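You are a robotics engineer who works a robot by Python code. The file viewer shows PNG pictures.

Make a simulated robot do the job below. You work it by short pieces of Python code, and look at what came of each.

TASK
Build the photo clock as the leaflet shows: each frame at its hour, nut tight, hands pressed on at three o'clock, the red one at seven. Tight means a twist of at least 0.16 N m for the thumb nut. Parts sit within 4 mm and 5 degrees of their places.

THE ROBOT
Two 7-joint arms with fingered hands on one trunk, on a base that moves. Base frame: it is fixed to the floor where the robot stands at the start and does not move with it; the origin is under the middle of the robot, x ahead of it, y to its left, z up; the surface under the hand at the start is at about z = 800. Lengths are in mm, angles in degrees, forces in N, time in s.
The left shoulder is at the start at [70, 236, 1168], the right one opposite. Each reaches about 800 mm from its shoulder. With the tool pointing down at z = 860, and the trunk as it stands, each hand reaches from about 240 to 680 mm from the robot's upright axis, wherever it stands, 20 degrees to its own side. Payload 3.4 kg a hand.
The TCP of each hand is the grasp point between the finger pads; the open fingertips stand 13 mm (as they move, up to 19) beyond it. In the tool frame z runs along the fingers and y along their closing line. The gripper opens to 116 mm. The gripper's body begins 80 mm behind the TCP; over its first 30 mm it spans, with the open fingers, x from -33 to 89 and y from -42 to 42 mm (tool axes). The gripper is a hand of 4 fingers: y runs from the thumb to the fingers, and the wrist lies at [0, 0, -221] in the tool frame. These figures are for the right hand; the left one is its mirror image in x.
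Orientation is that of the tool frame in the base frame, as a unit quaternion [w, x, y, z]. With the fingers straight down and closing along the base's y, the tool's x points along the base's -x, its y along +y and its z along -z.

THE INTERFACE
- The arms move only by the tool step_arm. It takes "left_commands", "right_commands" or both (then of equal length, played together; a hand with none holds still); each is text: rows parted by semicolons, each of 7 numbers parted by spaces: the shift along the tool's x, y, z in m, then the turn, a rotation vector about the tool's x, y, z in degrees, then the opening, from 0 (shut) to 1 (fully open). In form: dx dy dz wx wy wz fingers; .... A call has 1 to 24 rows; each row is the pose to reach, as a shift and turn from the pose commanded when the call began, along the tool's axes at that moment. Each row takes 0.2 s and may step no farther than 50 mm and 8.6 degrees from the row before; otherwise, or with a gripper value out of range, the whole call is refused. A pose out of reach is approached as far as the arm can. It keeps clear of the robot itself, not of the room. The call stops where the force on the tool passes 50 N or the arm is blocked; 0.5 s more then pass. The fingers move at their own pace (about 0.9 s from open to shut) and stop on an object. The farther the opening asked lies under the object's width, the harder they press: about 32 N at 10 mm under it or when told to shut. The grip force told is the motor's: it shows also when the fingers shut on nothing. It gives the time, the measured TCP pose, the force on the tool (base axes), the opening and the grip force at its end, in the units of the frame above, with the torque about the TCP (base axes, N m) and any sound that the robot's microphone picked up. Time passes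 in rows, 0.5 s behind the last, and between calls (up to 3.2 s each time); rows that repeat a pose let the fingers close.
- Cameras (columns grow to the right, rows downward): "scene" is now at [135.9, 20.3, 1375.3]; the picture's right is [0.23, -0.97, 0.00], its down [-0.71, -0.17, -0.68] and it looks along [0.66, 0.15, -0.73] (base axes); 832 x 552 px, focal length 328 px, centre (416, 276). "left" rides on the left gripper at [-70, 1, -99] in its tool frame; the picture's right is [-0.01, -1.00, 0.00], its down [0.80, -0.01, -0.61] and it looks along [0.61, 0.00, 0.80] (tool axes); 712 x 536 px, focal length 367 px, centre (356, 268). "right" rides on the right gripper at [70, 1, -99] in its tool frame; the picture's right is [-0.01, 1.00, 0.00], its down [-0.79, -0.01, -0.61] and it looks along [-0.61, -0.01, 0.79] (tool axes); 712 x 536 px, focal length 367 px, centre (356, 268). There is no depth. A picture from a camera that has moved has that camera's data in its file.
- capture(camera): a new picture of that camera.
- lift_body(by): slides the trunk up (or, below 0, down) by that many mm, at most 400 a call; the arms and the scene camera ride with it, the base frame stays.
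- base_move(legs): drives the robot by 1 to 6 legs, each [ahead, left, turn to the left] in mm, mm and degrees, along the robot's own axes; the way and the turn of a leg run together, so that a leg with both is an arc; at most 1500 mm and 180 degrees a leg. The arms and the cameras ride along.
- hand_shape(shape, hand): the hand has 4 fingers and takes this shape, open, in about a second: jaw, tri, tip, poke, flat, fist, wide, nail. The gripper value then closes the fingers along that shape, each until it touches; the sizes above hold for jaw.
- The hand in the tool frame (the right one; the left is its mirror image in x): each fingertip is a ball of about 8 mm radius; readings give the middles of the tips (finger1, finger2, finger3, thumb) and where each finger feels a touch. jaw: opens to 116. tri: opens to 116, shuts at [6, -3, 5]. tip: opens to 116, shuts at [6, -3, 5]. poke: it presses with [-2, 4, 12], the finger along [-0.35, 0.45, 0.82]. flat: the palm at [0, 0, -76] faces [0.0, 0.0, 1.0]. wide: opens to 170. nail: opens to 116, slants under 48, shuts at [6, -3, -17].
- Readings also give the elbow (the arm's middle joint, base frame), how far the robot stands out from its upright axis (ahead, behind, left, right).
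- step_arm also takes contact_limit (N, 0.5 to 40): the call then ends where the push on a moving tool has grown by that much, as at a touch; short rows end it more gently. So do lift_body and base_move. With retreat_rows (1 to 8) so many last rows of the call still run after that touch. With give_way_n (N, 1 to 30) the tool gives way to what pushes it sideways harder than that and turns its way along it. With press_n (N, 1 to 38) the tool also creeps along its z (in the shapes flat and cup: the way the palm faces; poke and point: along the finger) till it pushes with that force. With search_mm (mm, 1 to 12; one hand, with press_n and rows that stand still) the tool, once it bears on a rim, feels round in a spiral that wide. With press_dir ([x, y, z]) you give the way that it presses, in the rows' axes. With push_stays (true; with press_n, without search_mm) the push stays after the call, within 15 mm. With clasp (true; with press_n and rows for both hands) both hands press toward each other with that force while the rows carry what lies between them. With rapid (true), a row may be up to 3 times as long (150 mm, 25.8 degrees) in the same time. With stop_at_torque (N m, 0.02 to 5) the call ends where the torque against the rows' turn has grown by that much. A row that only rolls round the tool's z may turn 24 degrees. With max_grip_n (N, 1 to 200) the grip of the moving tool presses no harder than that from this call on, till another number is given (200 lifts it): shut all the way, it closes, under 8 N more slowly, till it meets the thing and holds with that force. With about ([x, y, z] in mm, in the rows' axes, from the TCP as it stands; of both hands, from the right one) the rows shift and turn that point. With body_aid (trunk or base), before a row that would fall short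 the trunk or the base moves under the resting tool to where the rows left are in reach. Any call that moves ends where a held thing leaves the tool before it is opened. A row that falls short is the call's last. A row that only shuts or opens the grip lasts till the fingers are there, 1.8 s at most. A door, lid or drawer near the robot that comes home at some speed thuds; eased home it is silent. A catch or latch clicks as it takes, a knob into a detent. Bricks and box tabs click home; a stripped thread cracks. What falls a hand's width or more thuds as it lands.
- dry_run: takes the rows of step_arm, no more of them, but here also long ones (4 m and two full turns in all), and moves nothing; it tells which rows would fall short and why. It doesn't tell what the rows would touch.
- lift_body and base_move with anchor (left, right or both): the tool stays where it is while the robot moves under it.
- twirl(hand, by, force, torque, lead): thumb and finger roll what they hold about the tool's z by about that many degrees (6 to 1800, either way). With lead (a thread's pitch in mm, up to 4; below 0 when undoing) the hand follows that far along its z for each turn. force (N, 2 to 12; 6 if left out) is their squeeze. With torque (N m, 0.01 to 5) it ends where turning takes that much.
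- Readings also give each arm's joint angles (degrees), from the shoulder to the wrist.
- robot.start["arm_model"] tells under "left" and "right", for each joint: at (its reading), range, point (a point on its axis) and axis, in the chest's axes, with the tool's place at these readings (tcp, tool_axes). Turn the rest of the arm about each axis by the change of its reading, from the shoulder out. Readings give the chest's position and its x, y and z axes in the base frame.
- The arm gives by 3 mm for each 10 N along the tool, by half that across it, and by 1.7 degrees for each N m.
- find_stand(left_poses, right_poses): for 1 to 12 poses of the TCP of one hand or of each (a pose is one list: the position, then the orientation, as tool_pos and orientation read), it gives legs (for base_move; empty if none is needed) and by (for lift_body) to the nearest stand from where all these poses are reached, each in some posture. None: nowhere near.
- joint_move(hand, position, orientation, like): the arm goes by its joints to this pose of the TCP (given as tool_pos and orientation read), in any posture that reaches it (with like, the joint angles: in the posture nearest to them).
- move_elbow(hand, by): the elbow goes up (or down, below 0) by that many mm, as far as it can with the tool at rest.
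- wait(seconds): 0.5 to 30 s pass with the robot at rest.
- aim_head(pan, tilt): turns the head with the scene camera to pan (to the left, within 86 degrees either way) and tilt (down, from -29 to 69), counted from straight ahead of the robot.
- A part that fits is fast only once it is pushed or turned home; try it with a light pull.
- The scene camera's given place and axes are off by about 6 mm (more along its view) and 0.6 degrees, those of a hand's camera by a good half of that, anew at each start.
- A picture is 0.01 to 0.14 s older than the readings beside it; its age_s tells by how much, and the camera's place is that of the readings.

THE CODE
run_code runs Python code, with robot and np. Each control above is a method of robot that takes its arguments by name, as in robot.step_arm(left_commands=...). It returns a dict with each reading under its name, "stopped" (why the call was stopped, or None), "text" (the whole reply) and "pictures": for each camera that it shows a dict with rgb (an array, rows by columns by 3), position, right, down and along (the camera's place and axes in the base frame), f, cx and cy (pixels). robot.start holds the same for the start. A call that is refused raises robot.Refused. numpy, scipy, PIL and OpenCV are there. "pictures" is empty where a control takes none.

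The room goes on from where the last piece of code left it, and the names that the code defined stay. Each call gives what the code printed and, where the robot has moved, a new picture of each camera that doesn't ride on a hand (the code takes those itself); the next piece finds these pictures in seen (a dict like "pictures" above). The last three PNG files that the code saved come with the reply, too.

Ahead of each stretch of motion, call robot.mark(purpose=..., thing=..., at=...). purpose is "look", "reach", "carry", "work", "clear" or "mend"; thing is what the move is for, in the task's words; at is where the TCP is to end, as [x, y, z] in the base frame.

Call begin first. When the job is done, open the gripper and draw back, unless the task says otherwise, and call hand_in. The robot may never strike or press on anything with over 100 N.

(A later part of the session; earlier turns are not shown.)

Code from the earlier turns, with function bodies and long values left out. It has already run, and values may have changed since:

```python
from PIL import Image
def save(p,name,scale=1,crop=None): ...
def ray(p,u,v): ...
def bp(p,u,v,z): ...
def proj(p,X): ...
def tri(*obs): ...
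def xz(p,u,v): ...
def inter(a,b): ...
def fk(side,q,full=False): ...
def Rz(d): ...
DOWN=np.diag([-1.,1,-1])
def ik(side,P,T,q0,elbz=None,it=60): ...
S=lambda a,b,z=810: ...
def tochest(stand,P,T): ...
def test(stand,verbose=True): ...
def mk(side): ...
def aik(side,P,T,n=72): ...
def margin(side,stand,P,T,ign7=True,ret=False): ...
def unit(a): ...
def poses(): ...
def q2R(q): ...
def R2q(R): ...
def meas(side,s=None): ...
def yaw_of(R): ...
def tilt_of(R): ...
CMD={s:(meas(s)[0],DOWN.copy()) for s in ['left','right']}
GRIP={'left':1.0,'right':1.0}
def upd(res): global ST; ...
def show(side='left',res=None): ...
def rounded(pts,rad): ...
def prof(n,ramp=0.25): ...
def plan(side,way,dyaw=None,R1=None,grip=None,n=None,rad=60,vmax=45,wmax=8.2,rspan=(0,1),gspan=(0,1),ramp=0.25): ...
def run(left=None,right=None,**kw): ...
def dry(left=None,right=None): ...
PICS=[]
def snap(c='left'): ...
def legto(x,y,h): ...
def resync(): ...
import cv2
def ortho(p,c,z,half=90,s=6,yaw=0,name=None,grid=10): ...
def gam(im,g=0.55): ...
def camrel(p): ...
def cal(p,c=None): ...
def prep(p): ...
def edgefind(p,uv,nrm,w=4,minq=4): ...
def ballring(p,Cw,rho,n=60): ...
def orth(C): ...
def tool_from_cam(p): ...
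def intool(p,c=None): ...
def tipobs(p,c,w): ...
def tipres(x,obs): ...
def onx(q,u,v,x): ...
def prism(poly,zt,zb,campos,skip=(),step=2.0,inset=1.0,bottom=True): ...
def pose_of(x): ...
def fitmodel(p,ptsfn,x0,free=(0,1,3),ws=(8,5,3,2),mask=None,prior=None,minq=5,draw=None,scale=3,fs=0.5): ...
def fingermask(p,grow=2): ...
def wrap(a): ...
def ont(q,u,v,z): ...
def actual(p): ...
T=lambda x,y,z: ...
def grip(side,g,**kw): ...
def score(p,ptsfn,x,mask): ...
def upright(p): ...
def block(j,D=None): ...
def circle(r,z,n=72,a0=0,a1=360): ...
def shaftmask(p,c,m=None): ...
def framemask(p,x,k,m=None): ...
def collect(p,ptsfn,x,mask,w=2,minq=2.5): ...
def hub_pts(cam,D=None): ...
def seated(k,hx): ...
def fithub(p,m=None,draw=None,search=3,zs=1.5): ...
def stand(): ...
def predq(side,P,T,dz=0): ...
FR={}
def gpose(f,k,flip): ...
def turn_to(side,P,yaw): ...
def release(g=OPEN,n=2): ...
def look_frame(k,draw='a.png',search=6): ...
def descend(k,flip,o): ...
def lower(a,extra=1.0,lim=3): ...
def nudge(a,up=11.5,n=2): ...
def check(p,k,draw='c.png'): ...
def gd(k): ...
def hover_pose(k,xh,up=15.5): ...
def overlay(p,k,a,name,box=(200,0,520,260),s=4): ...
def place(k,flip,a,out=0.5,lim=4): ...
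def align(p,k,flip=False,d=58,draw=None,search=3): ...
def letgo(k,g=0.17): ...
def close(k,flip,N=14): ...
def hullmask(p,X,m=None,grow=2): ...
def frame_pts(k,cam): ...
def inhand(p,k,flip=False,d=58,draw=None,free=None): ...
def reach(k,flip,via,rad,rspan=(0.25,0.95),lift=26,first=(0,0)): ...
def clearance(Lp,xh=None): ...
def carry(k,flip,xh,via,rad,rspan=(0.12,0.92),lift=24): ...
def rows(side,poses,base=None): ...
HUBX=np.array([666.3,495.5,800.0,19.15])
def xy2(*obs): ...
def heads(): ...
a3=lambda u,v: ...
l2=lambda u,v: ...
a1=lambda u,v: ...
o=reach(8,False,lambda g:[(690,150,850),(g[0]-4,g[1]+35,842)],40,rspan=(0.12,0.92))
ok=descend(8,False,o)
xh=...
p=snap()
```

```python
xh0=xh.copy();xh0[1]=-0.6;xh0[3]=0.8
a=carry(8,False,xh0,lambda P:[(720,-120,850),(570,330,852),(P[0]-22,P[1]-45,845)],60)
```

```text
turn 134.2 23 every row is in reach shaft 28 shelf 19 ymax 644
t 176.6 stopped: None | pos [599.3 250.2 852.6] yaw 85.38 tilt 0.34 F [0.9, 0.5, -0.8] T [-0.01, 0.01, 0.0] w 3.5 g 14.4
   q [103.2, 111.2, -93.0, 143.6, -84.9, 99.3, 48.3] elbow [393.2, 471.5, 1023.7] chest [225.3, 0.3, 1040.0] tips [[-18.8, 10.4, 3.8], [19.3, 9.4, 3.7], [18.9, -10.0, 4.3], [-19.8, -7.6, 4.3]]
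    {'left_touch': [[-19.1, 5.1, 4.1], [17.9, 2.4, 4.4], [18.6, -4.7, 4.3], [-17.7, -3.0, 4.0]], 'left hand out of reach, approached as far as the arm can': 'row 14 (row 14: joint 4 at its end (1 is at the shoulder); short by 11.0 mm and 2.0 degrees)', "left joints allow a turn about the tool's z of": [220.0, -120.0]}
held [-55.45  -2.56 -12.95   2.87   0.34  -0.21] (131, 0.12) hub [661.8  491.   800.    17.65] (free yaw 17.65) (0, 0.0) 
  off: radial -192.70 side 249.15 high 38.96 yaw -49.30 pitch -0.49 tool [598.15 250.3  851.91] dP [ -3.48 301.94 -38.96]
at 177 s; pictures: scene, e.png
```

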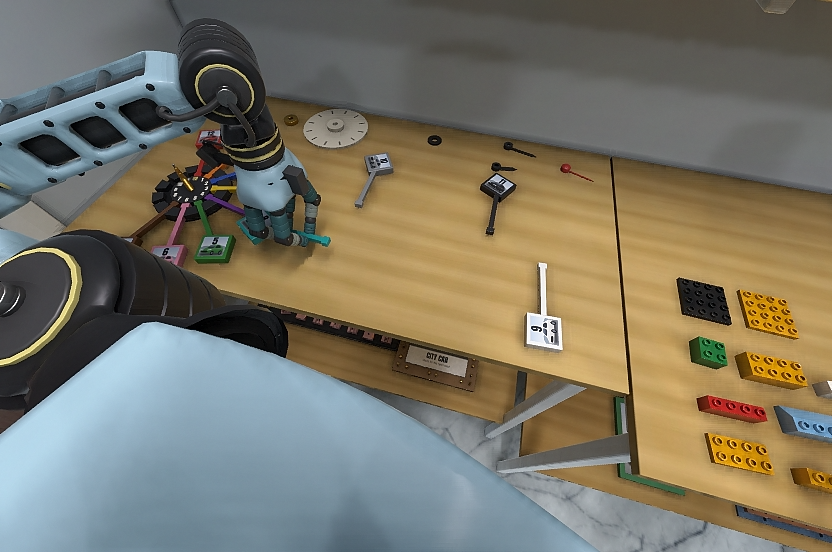

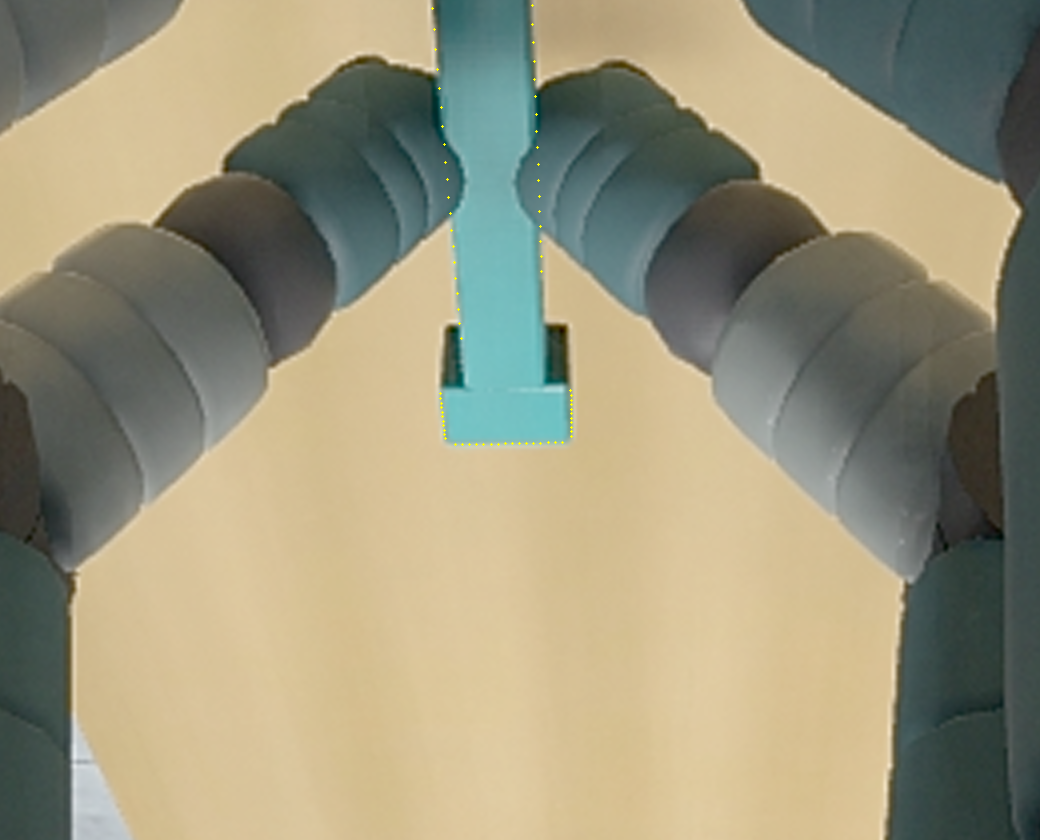

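```python
def run(left=None,right=None,**kw):
    N=len(left or right);nc=-(-N//24);sz=-(-N//nc)
    for i in range(0,N,sz):
        a={}
        for side,ps in (('left',left),('right',right)):
            if ps: a[side+'_commands']=rows(side,ps[i:i+sz])
        res=upd(robot.step_arm(**a,**kw))
        short=[k for k in res if 'out of reach' in k]
        for side,ps in (('left',left),('right',right)):
            if ps:
                last=ps[i:i+sz][-1];GRIP[side]=last[2]
                CMD[side]=meas(side) if (res['stopped'] or short or 'press_n' in kw) else (last[0],last[1])
        if short: print('SHORT',res[short[0]]);break
        if res['stopped']: print('STOPPED',res['stopped']);break
    return res
CMD['left']=meas('left');P0,R0=CMD['left']
xh=a['xh'].copy();xh[4:]=0
P,yw=hover_pose(8,xh);dy=wrap(yw-yaw_of(R0));print(P,yw,dy)
Lp=plan('left',[(612,300,852),(585,430,850),(P[0]-16,P[1]-40,843),P],dyaw=dy,R1=Rz(yw)@DOWN,rad=50,rspan=(0,0.9))
t=dry(Lp);print(len(Lp),t.split('\n')[0],clearance(Lp,xh),[round(np.hypot(q[0][0]-373,q[0][1]-199)) for q in Lp])
if t.startswith('every row'):
    robot.mark(purpose="carry",thing="frame 8",at=[*P[:2].tolist(),814.])
    run(Lp);show();p=snap();a=align(p,8,False,56,search=6)
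    save(p,'a.png',1.3);overlay(p,8,a,'e.png',(230,250,490,460),4)
```

```text
[596.99 555.71 828.8 ] -223.71557858771016 50.90399182026772
9 every row is in reach ('shaft 23 shelf 129 ymax 645', np.float64(23.361133855352573)) [240, 256, 272, 289, 312, 340, 374, 406, 421]
t 179.6 stopped: None | pos [596.4 559.  830.1] yaw 136.31 tilt 0.11 F [-0.5, 0.0, -0.1] T [0.03, -0.06, -0.02] w 3.5 g 13.6
   q [96.2, 129.8, -90.4, 97.9, -93.6, 94.7, 34.2] elbow [306.2, 464.9, 1030.1] chest [225.2, 2.1, 1044.1] tips [[-18.8, 10.4, 3.8], [18.6, 8.1, 4.2], [18.9, -10.0, 4.3], [-19.8, -7.6, 4.3]]
    {'left_touch': [[-19.4, 4.8, 3.5], [17.9, 3.0, 4.5], [19.0, -4.4, 3.9], [-17.9, -2.8, 3.3]], "left joints allow a turn about the tool's z of": [200.0, -140.0]}
held [-55.6   -2.66 -12.54   2.79   0.52  -0.57] (129, 0.15) hub [666.47 494.04 800.87  19.95] (free yaw 19.95) (46, 0.25) 
  off: radial 5.43 side -4.81 high 16.70 yaw -0.78 pitch -0.29 tool [595.98 559.96 830.41] dP [  0.72  -7.57 -16.7 ]
at 180 s; pictures: scene, a.png, e.png
```

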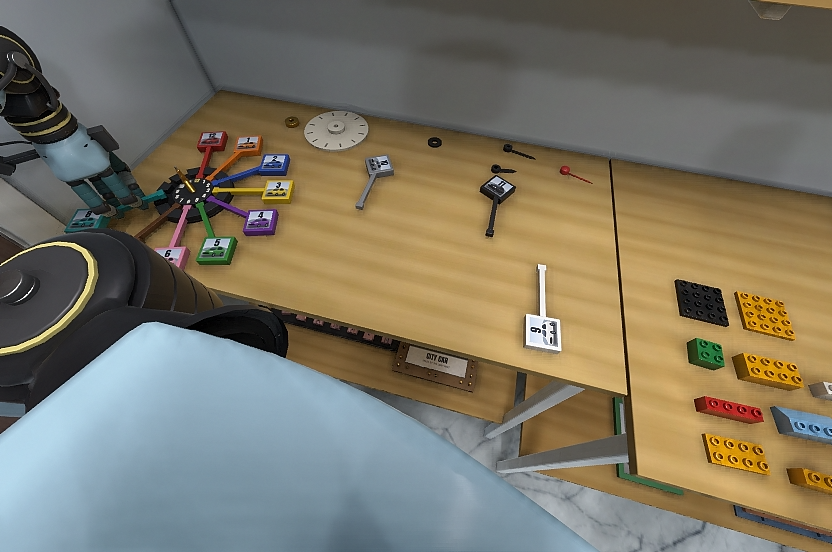

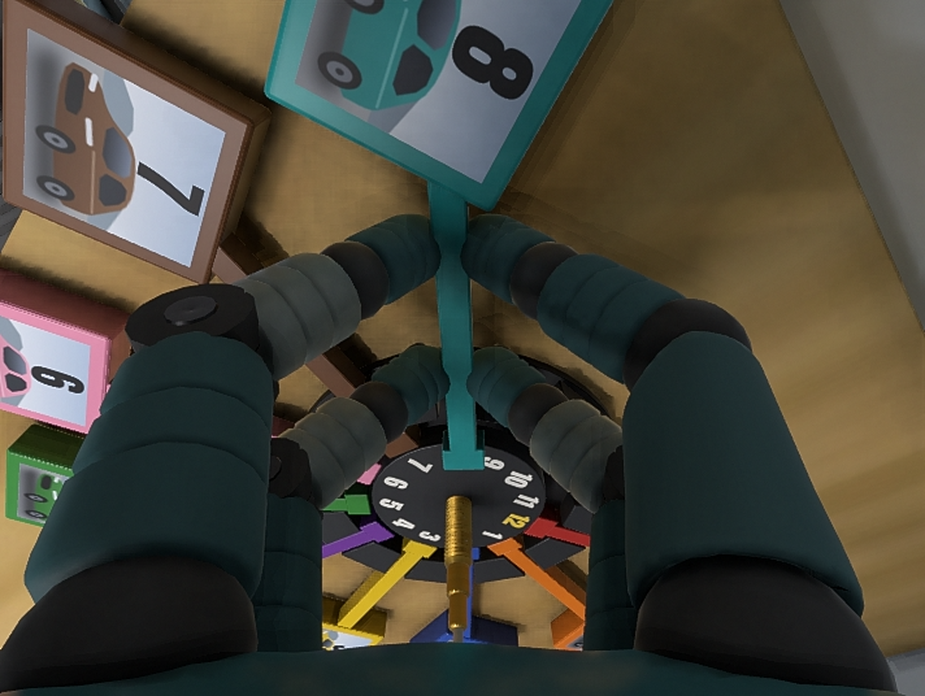

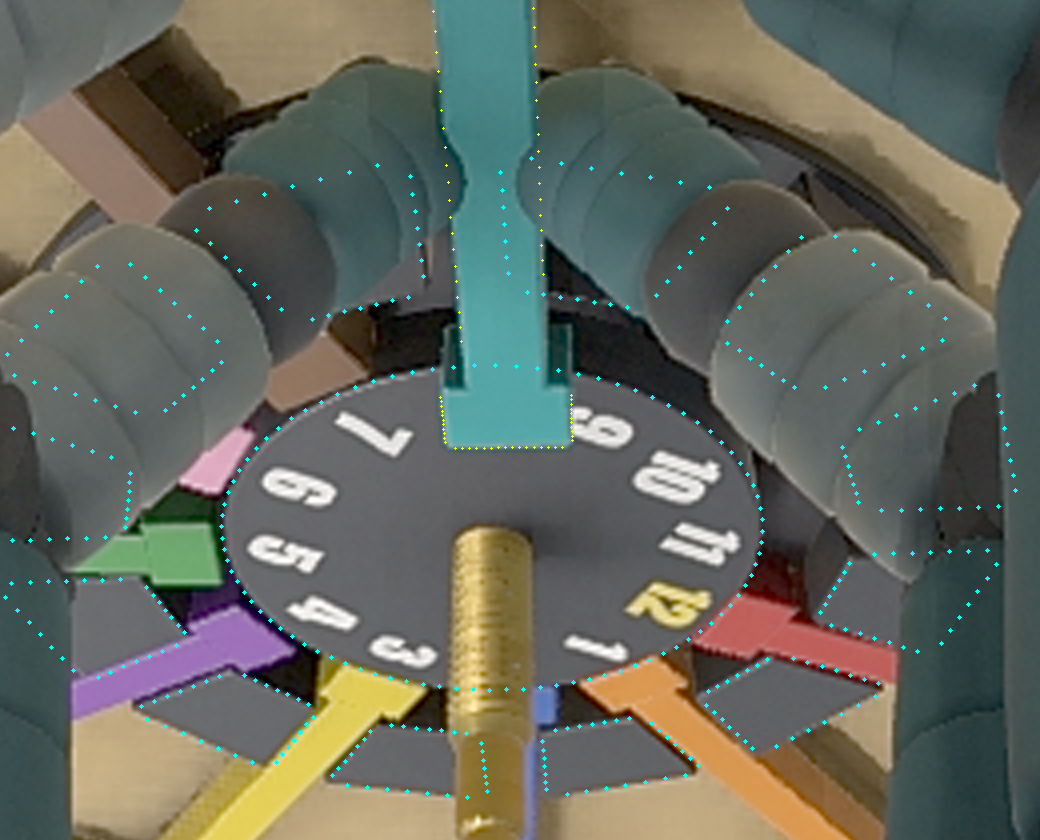

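```python
P0,R0=CMD['left']
ty=HUBX[3]-240
d=a['dP'].copy();d[2]=-3;d[:2]+=unit(ty)*0.6
print(d,a['dy'])
# use the known hub yaw instead of the weak fit
dy=a['dy']-(a['hx'][3]-19.3);d[:2]+=unit(ty+90)*np.radians(19.3-a['hx'][3])*91
run([(P0+d*.6,Rz(dy*.6)@R0,0.),(P0+d,Rz(dy)@R0,0.)]);show();p=snap();a=align(p,8,False,56,search=4)
overlay(p,8,a,'e.png',(230,250,490,460),4)
```

```text
[ 0.27 -7.18 -3.  ] 0.7833977120456552
t 180.4 stopped: None | pos [597.3 552.3 826. ] yaw 136.31 tilt 0.11 F [0.1, -0.5, -0.5] T [-0.03, -0.02, 0.0] w 4.3 g 13.9
   q [96.2, 130.0, -91.1, 99.4, -93.6, 94.0, 35.5] elbow [306.0, 467.7, 1029.1] chest [225.2, 2.1, 1044.1] tips [[-18.8, 10.4, 3.8], [18.6, 8.1, 4.2], [18.9, -10.0, 4.3], [-19.8, -7.6, 4.3]]
    {'left_touch': [[-18.2, 5.0, 3.8], [17.4, 2.5, 4.0], [18.7, -4.8, 3.6], [-18.8, -3.6, 4.0]], "left joints allow a turn about the tool's z of": [200.0, -130.0]}
held [-55.58  -2.11 -12.81   2.06   0.12   0.29] (132, 0.23) hub [666.63 492.9  799.96  20.13] (free yaw 20.13) (47, 0.19) 
  off: radial 0.24 side -0.22 high 13.12 yaw -1.65 pitch 0.19 tool [597.24 552.   826.12] dP [ -0.66  -1.15 -13.12]
at 180 s; pictures: scene, e.png
```

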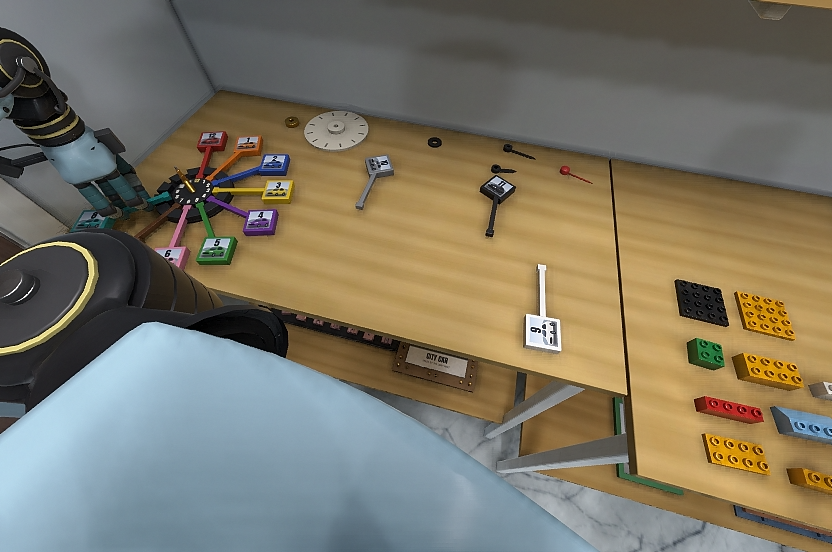

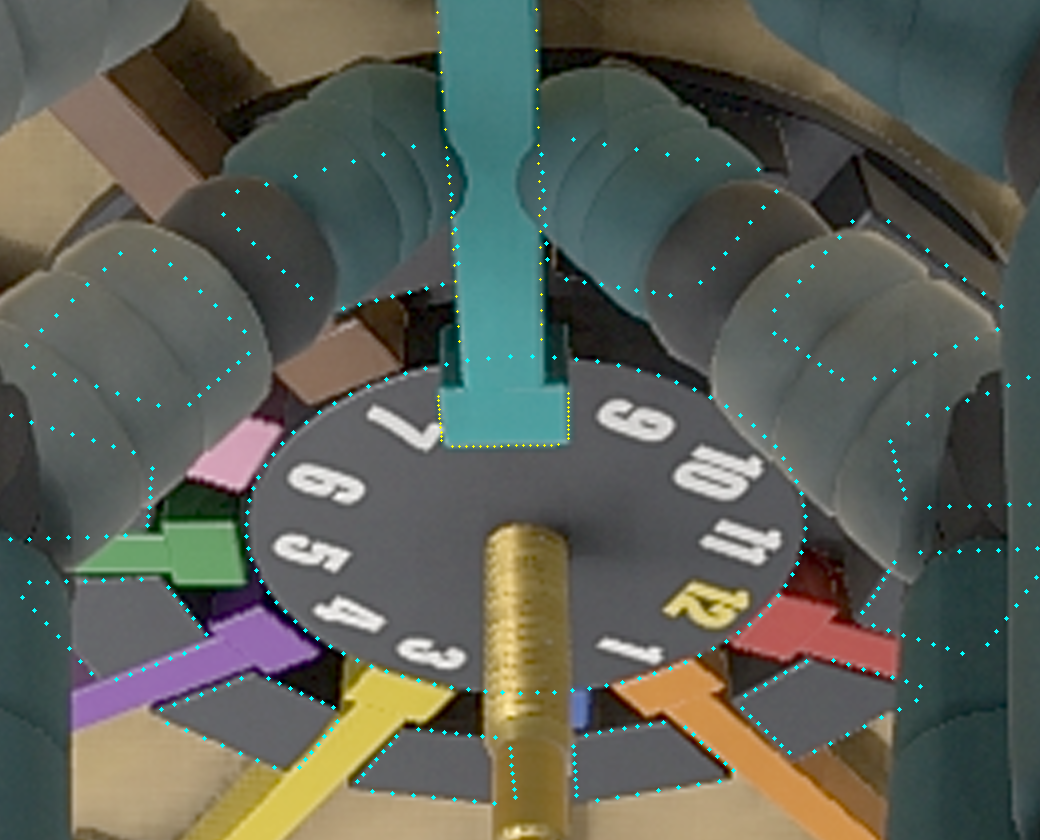

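```python
b=place(8,False,a,out=0.7)
```

```text
STOPPED stopped in row 7 (left hand): the force on the tool changed by as much as was asked; the commanded pose now lies on the row's line, as far along as the tool got
t 182.3 stopped: stopped in row 7 (left hand): the force on the tool changed by as much as was asked; the commanded pose now lies on the row's line, as far along as the tool got | pos [595.5 550.8 820.9] yaw 138.42 tilt 0.32 F [1.7, 0.6, 2.2] T [-0.01, -0.06, 0.02] w 4.7 g 14.1
   q [95.8, 130.5, -91.9, 99.8, -93.4, 92.9, 37.6] elbow [301.8, 464.7, 1026.9] chest [225.2, 2.0, 1044.1] tips [[-18.5, 8.6, 2.4], [18.3, 7.1, 4.1], [19.1, -10.2, 3.8], [-18.4, -8.5, 3.9]]
    {'left_touch': [[-18.7, 3.5, 4.3], [18.2, 2.2, 3.6], [18.9, -5.3, 3.1], [-17.8, -4.4, 3.8]], "left joints allow a turn about the tool's z of": [210.0, -130.0], 'stopped in row 7 (left hand)': "the force on the tool changed by as much as was asked; the commanded pose now lies on the row's line, as far along as the tool got"}
held [-59.16  -4.45 -14.39   4.1   -0.8   -2.61] (108, 0.23) hub [665.48 493.71 799.17  19.26] (free yaw 19.58) (42, 0.16) 
  off: radial -3.00 side -0.46 high 6.21 yaw 3.33 pitch 0.99 tool [594.59 551.78 819.66] dP [-1.06  3.47 -6.21]
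at 182 s; pictures: scene, e.png
```

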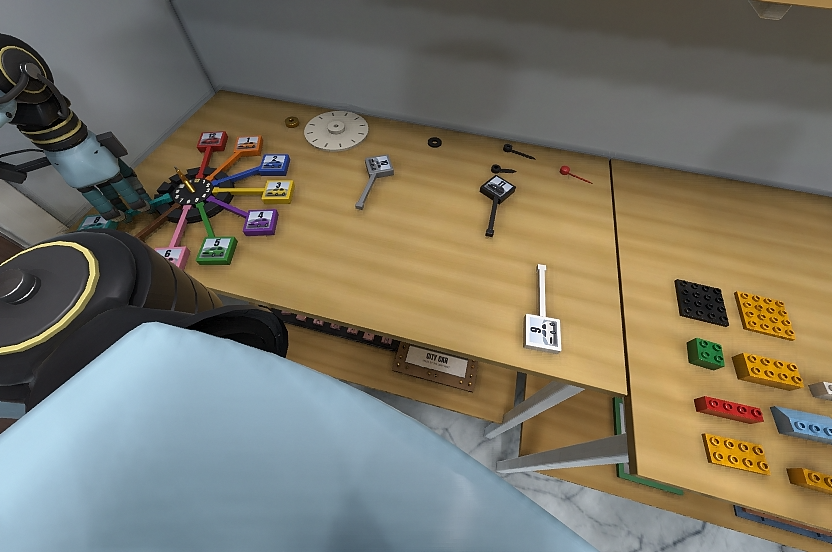

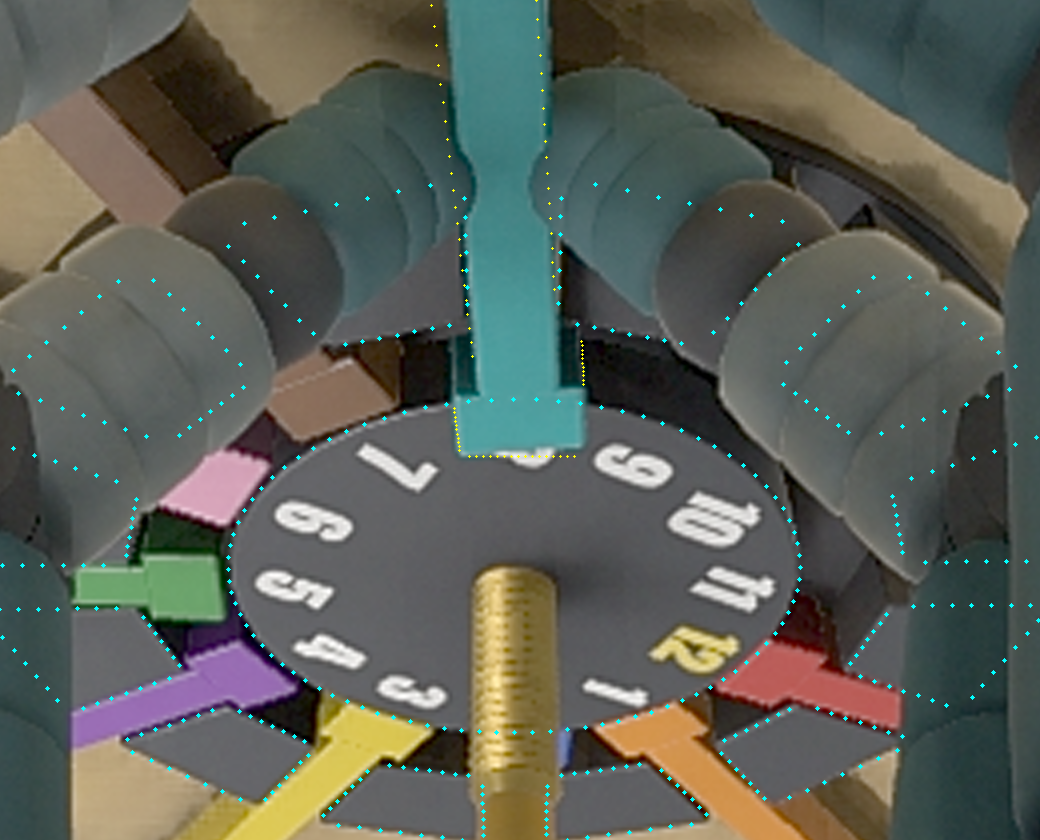

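```python
p=PICS[-1];q=upright(p);fm=fingermask(p);fn=lambda c:frame_pts(8,c)
out=[]
for dyy in (-3.5,-2.5):
  for yw in (0.5,2):
    for z,pt,rl in ((-12.8,0,0),(-11.5,-1,0),(-12,-1,2),(-12,-1,-2)):
        x,i=fitmodel(q,fn,[-55.6,dyy,z,yw,pt,rl],free=(0,1,2,3,4,5),ws=(5,4,3,2,2),mask=fm)
        out.append((i,x))
out.sort(key=lambda o:(-o[0][0],o[0][1]))
for i,x in out[:6]: print(i,x)
x=out[0][1];fitmodel(q,fn,x,free=(0,1,2,3,4,5),ws=(2,),mask=fm,draw='a.png')
hx=b['hx'];P,R=actual(p);U=R@DOWN;t,Rf=pose_of(x);tw=P+U@t;Rw=U@Rf;ty=hx[3]-240
for s in (0,10,20,30,116): print(s,Rz(-ty)@(tw+Rw@[s,0,0]-hx[:3])-[35.35+s,0,0])
for tp in p['tips']: print('tip',Rz(-ty)@(P+R@tp-hx[:3]))
```

```text
(131, 0.25) [-55.57  -3.05 -11.83   2.8    0.64   3.68]
(131, 0.25) [-55.57  -3.05 -11.84   2.8    0.65   3.69]
(131, 0.25) [-55.57  -3.04 -11.84   2.8    0.65   3.7 ]
(131, 0.25) [-55.57  -3.04 -11.84   2.8    0.65   3.7 ]
(131, 0.25) [-55.57  -3.05 -11.83   2.8    0.65   3.69]
(131, 0.26) [-55.57  -3.05 -11.84   2.8    0.65   3.67]
0 [ 0.7  -0.04  8.47]
10 [0.69 0.32 8.39]
20 [0.68 0.67 8.31]
30 [0.68 1.03 8.23]
116 [0.62 4.08 7.55]
tip [110.24  10.6   18.12]
tip [73.43  9.61 16.3 ]
tip [72.38 -7.68 16.65]
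tip [109.9   -6.5   16.68]
at 182 s; pictures: a.png
```

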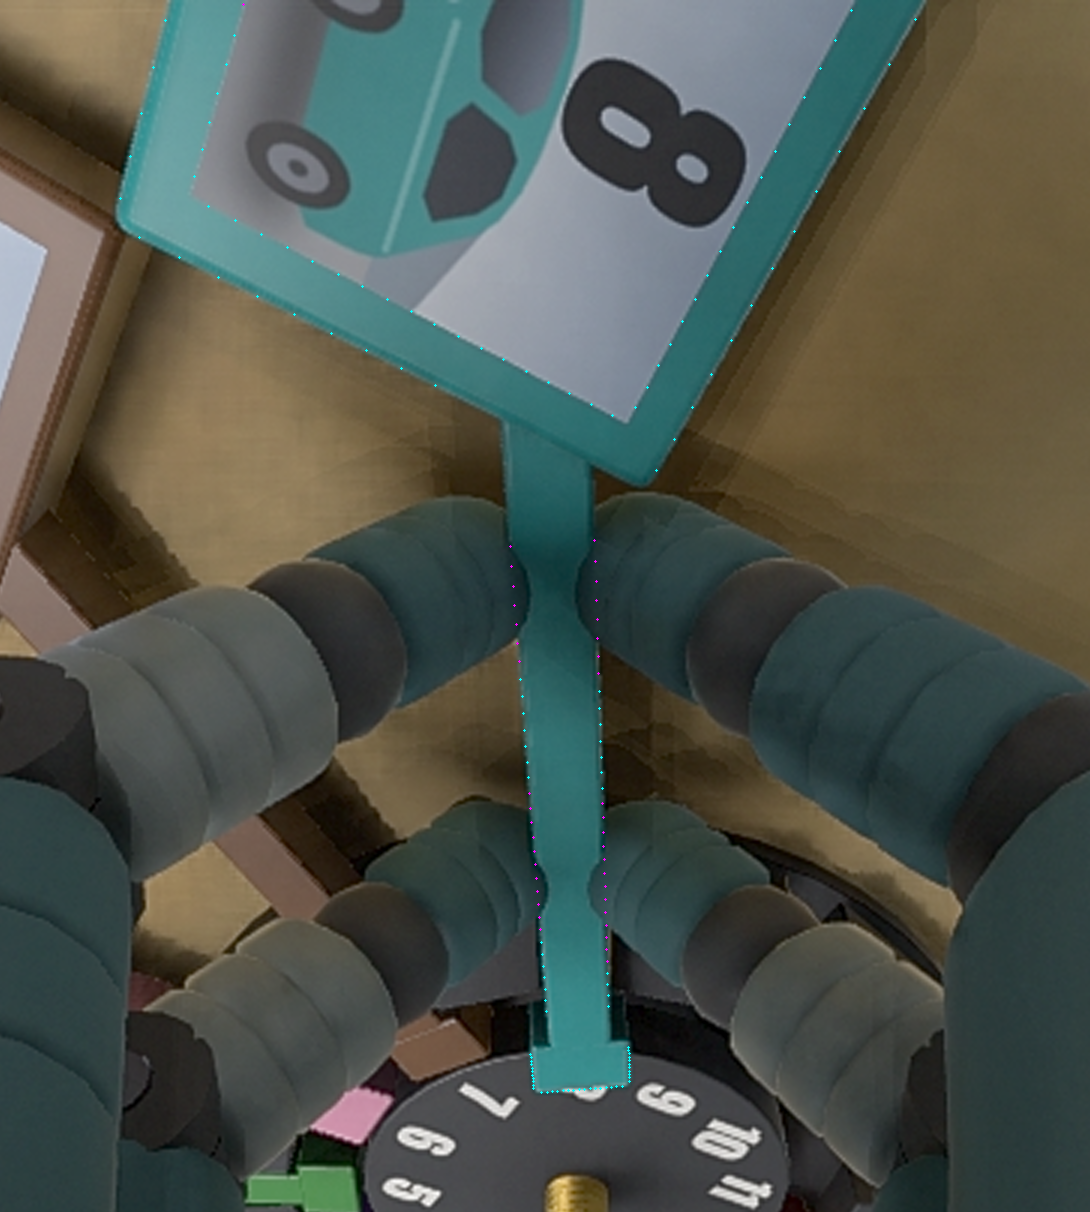

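```python
P0,R0=CMD['left'];print(P0,meas('left')[0])
robot.mark(purpose="carry",thing="frame 8",at=[597.,552.,814.])
d=np.r_[-2.1*unit(ty+90),2.5]
run([(P0+[0,0,2.5],R0,0.),(P0+d,Rz(-1.7)@R0,0.)]);show();p=snap();a=align(p,8,False,55.6,search=3)
overlay(p,8,a,'e.png',(230,250,490,460),4)
```

```text
[596.74 548.61 820.9 ] [595.5 550.8 820.9]
t 183.4 stopped: None | pos [596.2 552.4 823.6] yaw 136.67 tilt 0.11 F [0.4, -0.3, -0.3] T [-0.02, -0.03, 0.01] w 4.7 g 14.1
   q [95.4, 130.0, -91.5, 99.2, -93.2, 93.2, 35.8] elbow [302.1, 466.2, 1029.4] chest [225.2, 2.1, 1044.1] tips [[-18.5, 8.6, 2.4], [18.8, 8.1, 4.5], [18.4, -10.4, 4.4], [-18.4, -8.5, 3.9]]
    {'left_touch': [[-19.4, 3.9, 3.6], [17.6, 1.5, 4.2], [18.9, -5.8, 4.2], [-17.9, -3.7, 3.9]], "left joints allow a turn about the tool's z of": [200.0, -130.0]}
held [-55.51  -2.77 -12.35   2.57   0.24   3.3 ] (133, 0.23) hub [666.43 494.53 801.41  20.14] (free yaw 20.14) (52, 0.2) 
  off: radial 0.26 side -1.06 high 10.22 yaw -0.73 pitch -0.01 tool [597.   553.59 824.21] dP [ -0.78  -1.35 -10.22]
at 183 s; pictures: scene, e.png
```

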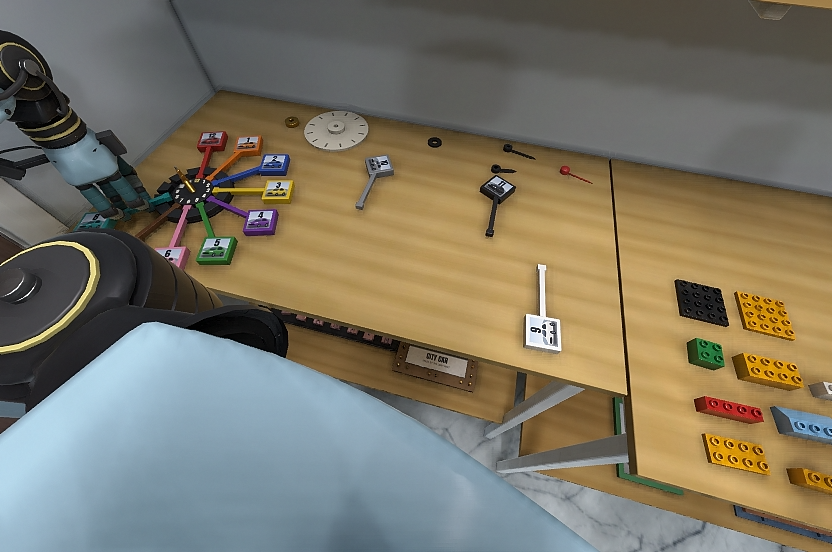

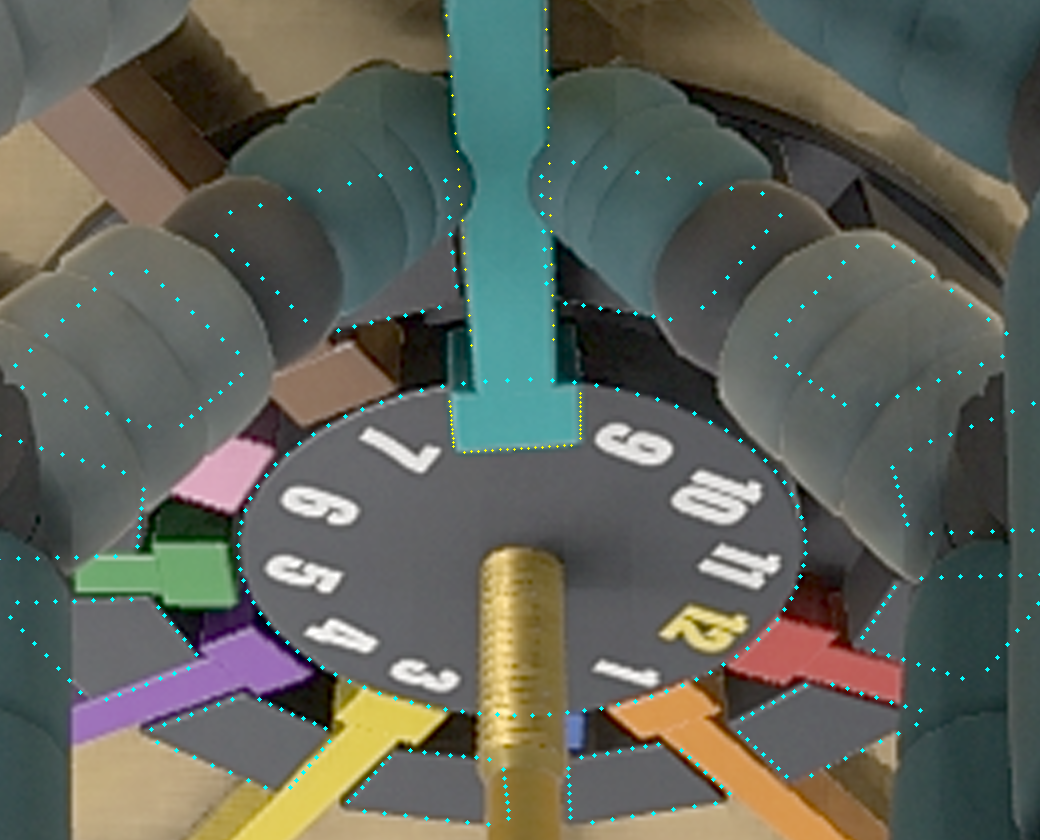

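```python
a2=dict(a,dP=np.r_[0.45*unit(ty+90),-10.2],dy=0.0)
b=place(8,False,a2,out=0.35)
```

```text
STOPPED stopped in row 7 (left hand): the force on the tool changed by as much as was asked; the commanded pose now lies on the row's line, as far along as the tool got
t 185.7 stopped: stopped in row 7 (left hand): the force on the tool changed by as much as was asked; the commanded pose now lies on the row's line, as far along as the tool got | pos [595.4 551.5 814. ] yaw 136.82 tilt 0.26 F [0.9, 1.8, 1.7] T [0.08, 0.0, 0.02] w 4.6 g 14.5
   q [95.2, 130.3, -93.1, 99.4, -93.5, 91.4, 35.9] elbow [303.7, 466.3, 1030.4] chest [225.2, 2.0, 1044.1] tips [[-18.5, 8.6, 2.4], [18.8, 8.1, 4.5], [18.4, -10.4, 4.4], [-19.3, -8.4, 3.7]]
    {'left_touch': [[-18.4, 3.9, 3.7], [18.0, 2.4, 3.8], [19.5, -6.4, 4.2], [-18.5, -3.5, 5.3]], "left joints allow a turn about the tool's z of": [200.0, -130.0], 'stopped in row 7 (left hand)': "the force on the tool changed by as much as was asked; the commanded pose now lies on the row's line, as far along as the tool got"}
held [-58.81  -3.78 -15.46   3.66  -1.85  -2.85] (103, 0.21) hub [665.91 494.63 800.17  19.1 ] (free yaw 18.94) (46, 0.22) 
  off: radial -2.77 side 0.22 high -2.25 yaw 1.45 pitch 2.20 tool [595.85 553.57 813.06] dP [-1.27  2.77  2.25]
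at 186 s; pictures: scene, e.png
```

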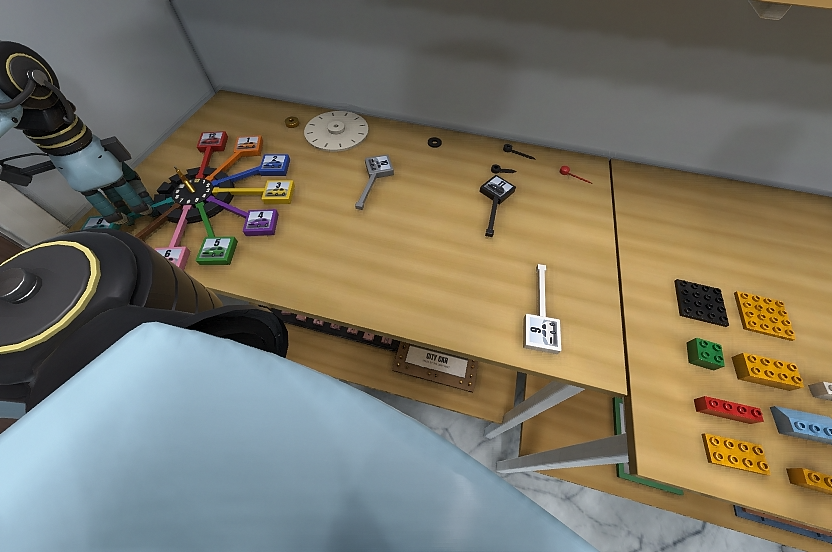

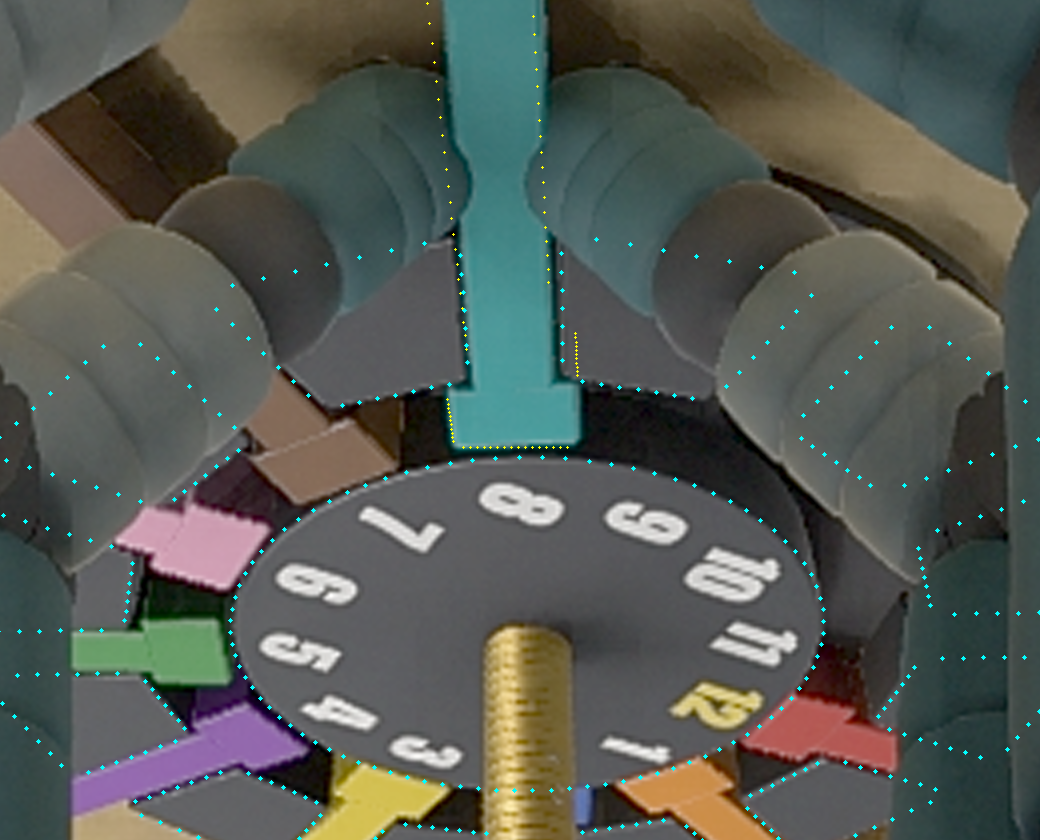

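```python
letgo(8);show();p=snap();e,x,hx=check(p,8);save(p,'a.png',1.4)
ps=snap('scene');Image.fromarray(cv2.resize(gam(ps['rgb'],.7)[0:280,0:300],None,fx=4,fy=4,interpolation=cv2.INTER_CUBIC)).save('b.png')
```

```text
released w 19.8 [[-18.5, 18.0, 4.0], [19.3, 18.0, 4.0], [19.5, -18.9, 5.3], [-18.9, -17.7, 5.4]] None
t 187.1 stopped: None | pos [597.  550.2 815.1] yaw 136.82 tilt 0.11 F [0.4, 0.9, 0.0] T [0.01, -0.02, 0.01] w 19.8 g 0.1
   q [95.2, 130.4, -92.9, 99.6, -93.3, 91.5, 35.9] elbow [302.2, 463.8, 1027.7] chest [225.2, 2.1, 1044.1] tips [[-18.5, 18.0, 4.0], [19.3, 18.0, 4.0], [19.5, -18.9, 5.3], [-18.9, -17.7, 5.4]]
    {"left joints allow a turn about the tool's z of": [200.0, -130.0]}
frame 8 tip off (radial, side, high) [ 0.57  0.02 -0.27] yaw 1.65 pitch -0.02 (168, 0.24) hub [667.21 495.15 801.05  18.79] (83, 0.29)
at 187 s; pictures: scene, c.png, a.png, b.png
```

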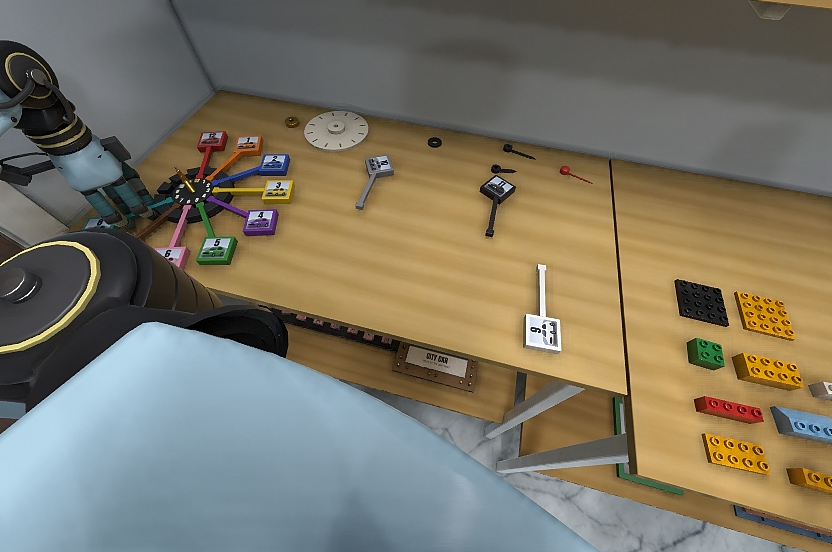

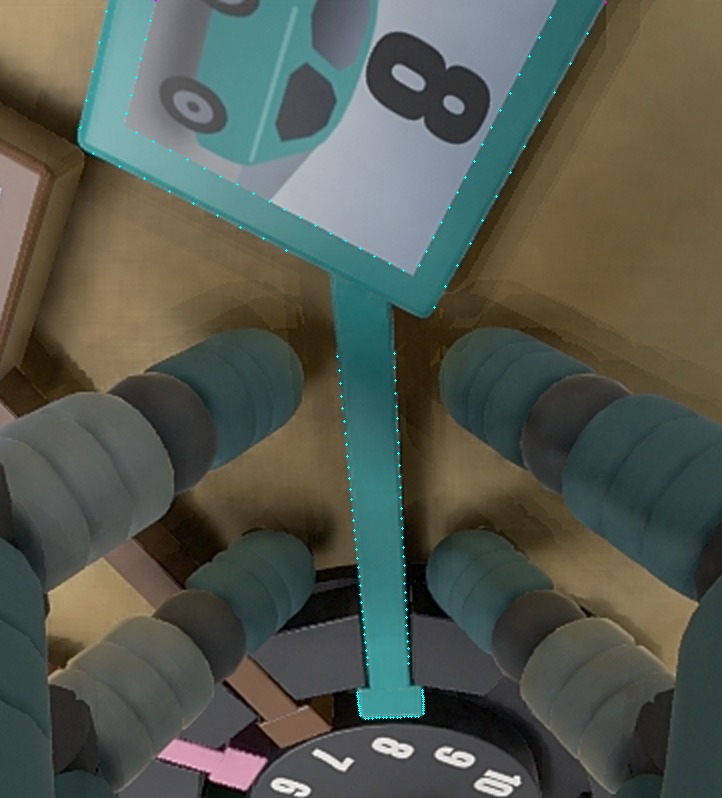

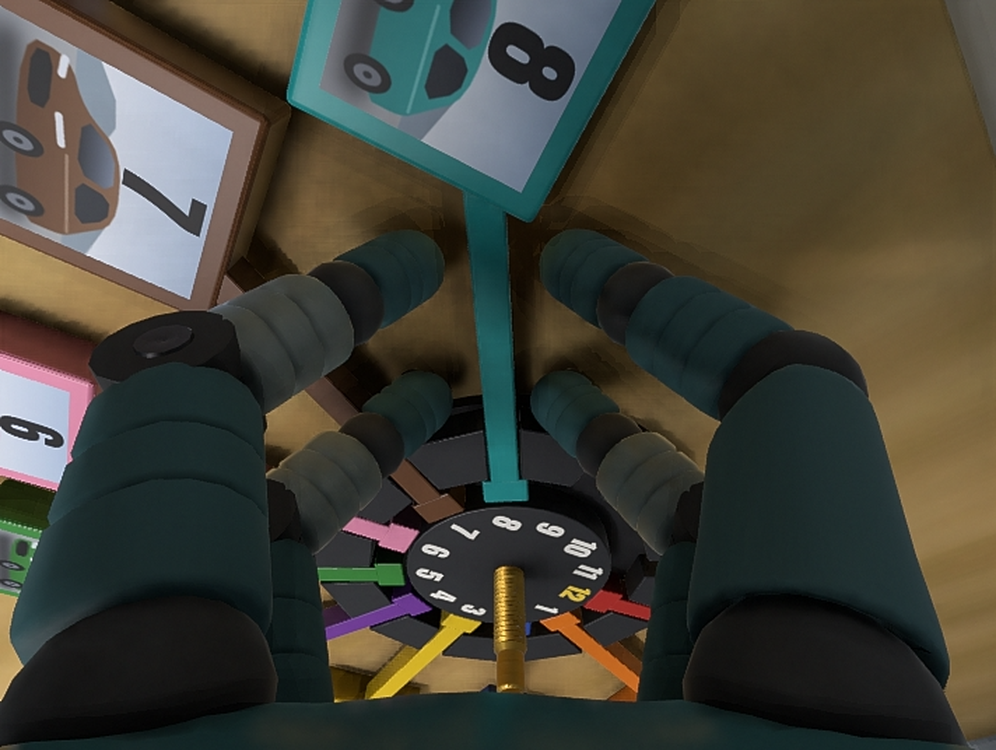

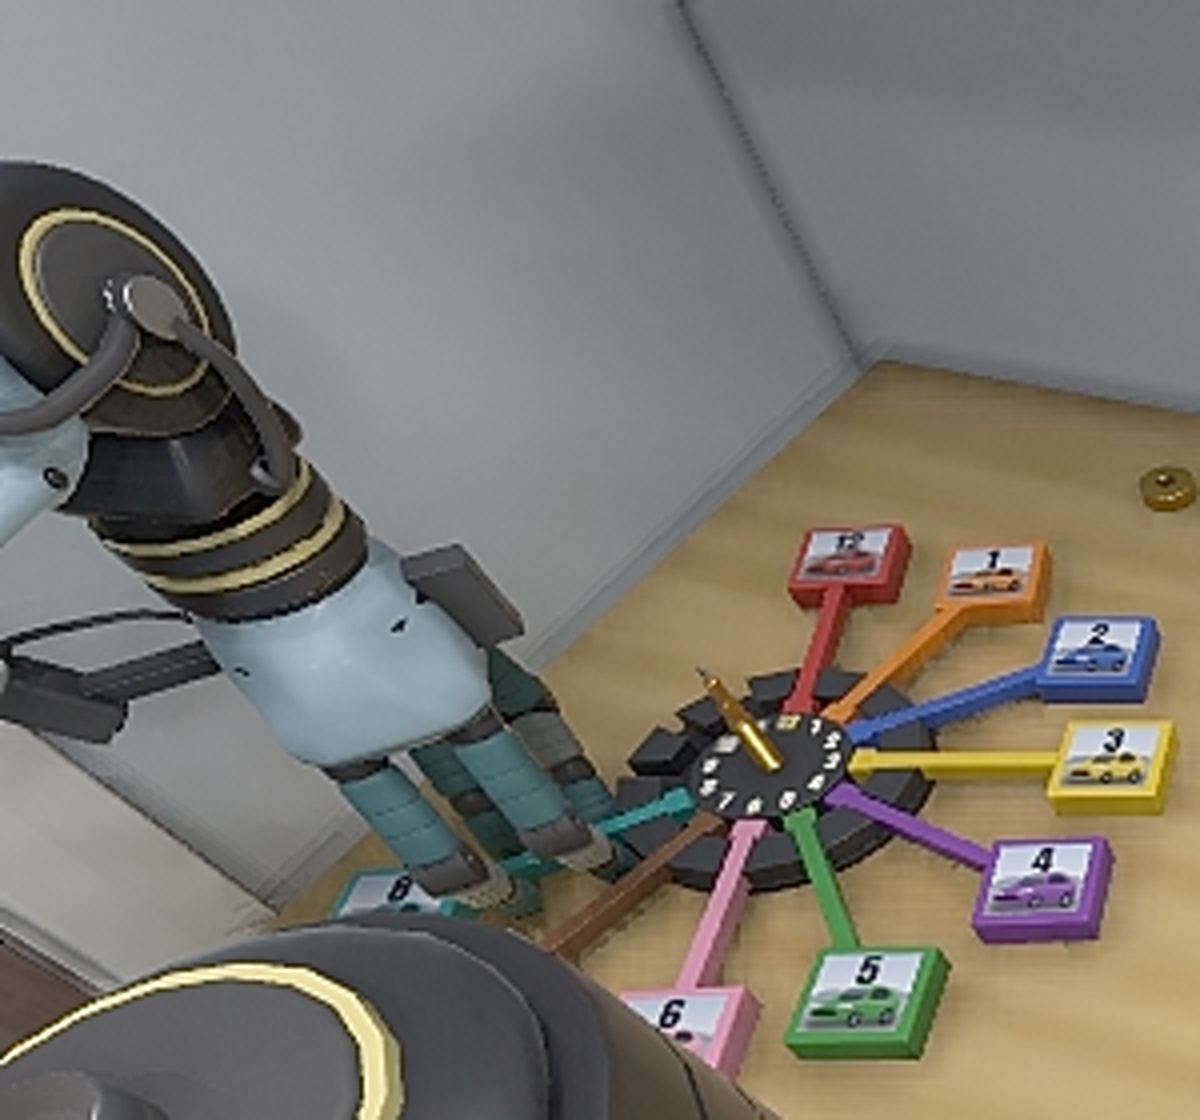

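```python
pc=cal(ps)
def ray(p,u,v):
    d=np.array(p['along'])+np.array(p['right'])*(u-p['cx'])/p['f']+np.array(p['down'])*(v-p['cy'])/p['f'];return np.array(p['position'],float),d/np.linalg.norm(d)
for uv in [(170,0.5),(192,45),(215.5,91.25)]:
    o_,d_=ray(pc,*uv)
    print(uv,[np.round(o_+d_*(X-o_[0])/d_[0],1) for X in (990,994,1000)])
for uv in [(221,90),(300,103),(135,166),(70,228)]:
    o_,d_=ray(pc,*uv);print('table',np.round(o_+d_*(800-o_[2])/d_[2],1))
pc2=cal(PICS[-2])
for uv in [(943/1.4,0),(995/1.4,155/1.4)]:
    o_,d_=ray(pc2,*uv);print('table edge hand',np.round(o_+d_*(800-o_[2])/d_[2],1))
for k in (9,10,11):
    s=seated(k,HUBX);t,R=pose_of(np.r_[s,0,0]);X=frame_pts(k,np.array([60,0,200.]))[0]@R.T+t
    print(k,'head ymax',X[:,1].max().round(1),FR[k])
    for flip in (False,True):
        g,yw=gpose(FR[k],k,flip);g2,yw2=gpose(s,k,flip)
        print('  flip',flip,'pick',g,predq('left',g,Rz(yw)@DOWN,-20),'place',g2,predq('left',g2,Rz(yw2)@DOWN,-20))
```

```text
(170, 0.5) [array([990. , 663.4, 972.7]), array([994. , 667.5, 971.1]), array([1000. ,  673.7,  968.6])]
(192, 45) [array([990. , 664.2, 895.6]), array([994. , 668.3, 893.6]), array([1000. ,  674.5,  890.4])]
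(215.5, 91.25) [array([990. , 663.4, 797.2]), array([994. , 667.5, 794.5]), array([1000. ,  673.6,  790.5])]
table [994.3 649.8 800. ]
table [995.1 444.8 800. ]
table [708.6 658.1 800. ]
table [546.4 654.5 800. ]
table edge hand [602.7 654.4 800. ]
table edge hand [637.6 654.7 800. ]
9 head ymax 668.6 [ 668.49 -122.4   800.   -176.03]
  flip False pick [ 608.63 -126.56  814.  ] (array([  84,   21,  -86,  104,  -94,   93, -164]), array([ 642,  177, 1022])) place [634.87 586.   814.  ] (array([ 98, 120, -95,  84, -95,  92,   2]), array([ 350,  473, 1026]))
  flip True pick [ 608.63 -126.56  814.  ] (array([ 84,  21, -86, 104, -94,  93,  16]), array([ 642,  177, 1022])) place [634.87 586.   814.  ] (array([  98,  120,  -95,   84,  -95,   92, -178]), array([ 350,  473, 1026]))
10 head ymax 674.3 [712.41 202.85 800.     0.37]
  flip False pick [769.71 203.22 814.  ] (array([ 68,  76, -67, 105, -94,  93, -42]), array([ 543,  411, 1021])) place [683.82 586.94 814.  ] (array([104, 110, -99,  73, -96,  93, -28]), array([ 399,  471, 1024]))
  flip True pick [769.71 203.22 814.  ] (array([ 68,  76, -67, 105, -94,  93, 138]), array([ 543,  411, 1021])) place [683.82 586.94 814.  ] (array([104, 110, -99,  73, -96,  93, 152]), array([ 400,  471, 1024]))
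11 head ymax 639.9 [708.02 -34.05 800.     0.17]
  flip False pick [765.32 -33.88 814.  ] (array([ 85,  36, -85,  88, -94,  92, -18]), array([ 639,  246, 1027])) place [727.19 565.92 814.  ] (array([-65,  77,  71,  68, -97,  93, -55]), array([ 438,  464, 1022]))
  flip True pick [765.32 -33.88 814.  ] (array([ 85,  36, -85,  88, -94,  92, 162]), array([ 640,  246, 1027])) place [727.19 565.92 814.  ] (array([-65,  77,  71,  68, -97,  93, 125]), array([ 438,  464, 1022]))
at 187 s; pictures: none, as the robot has not moved
```

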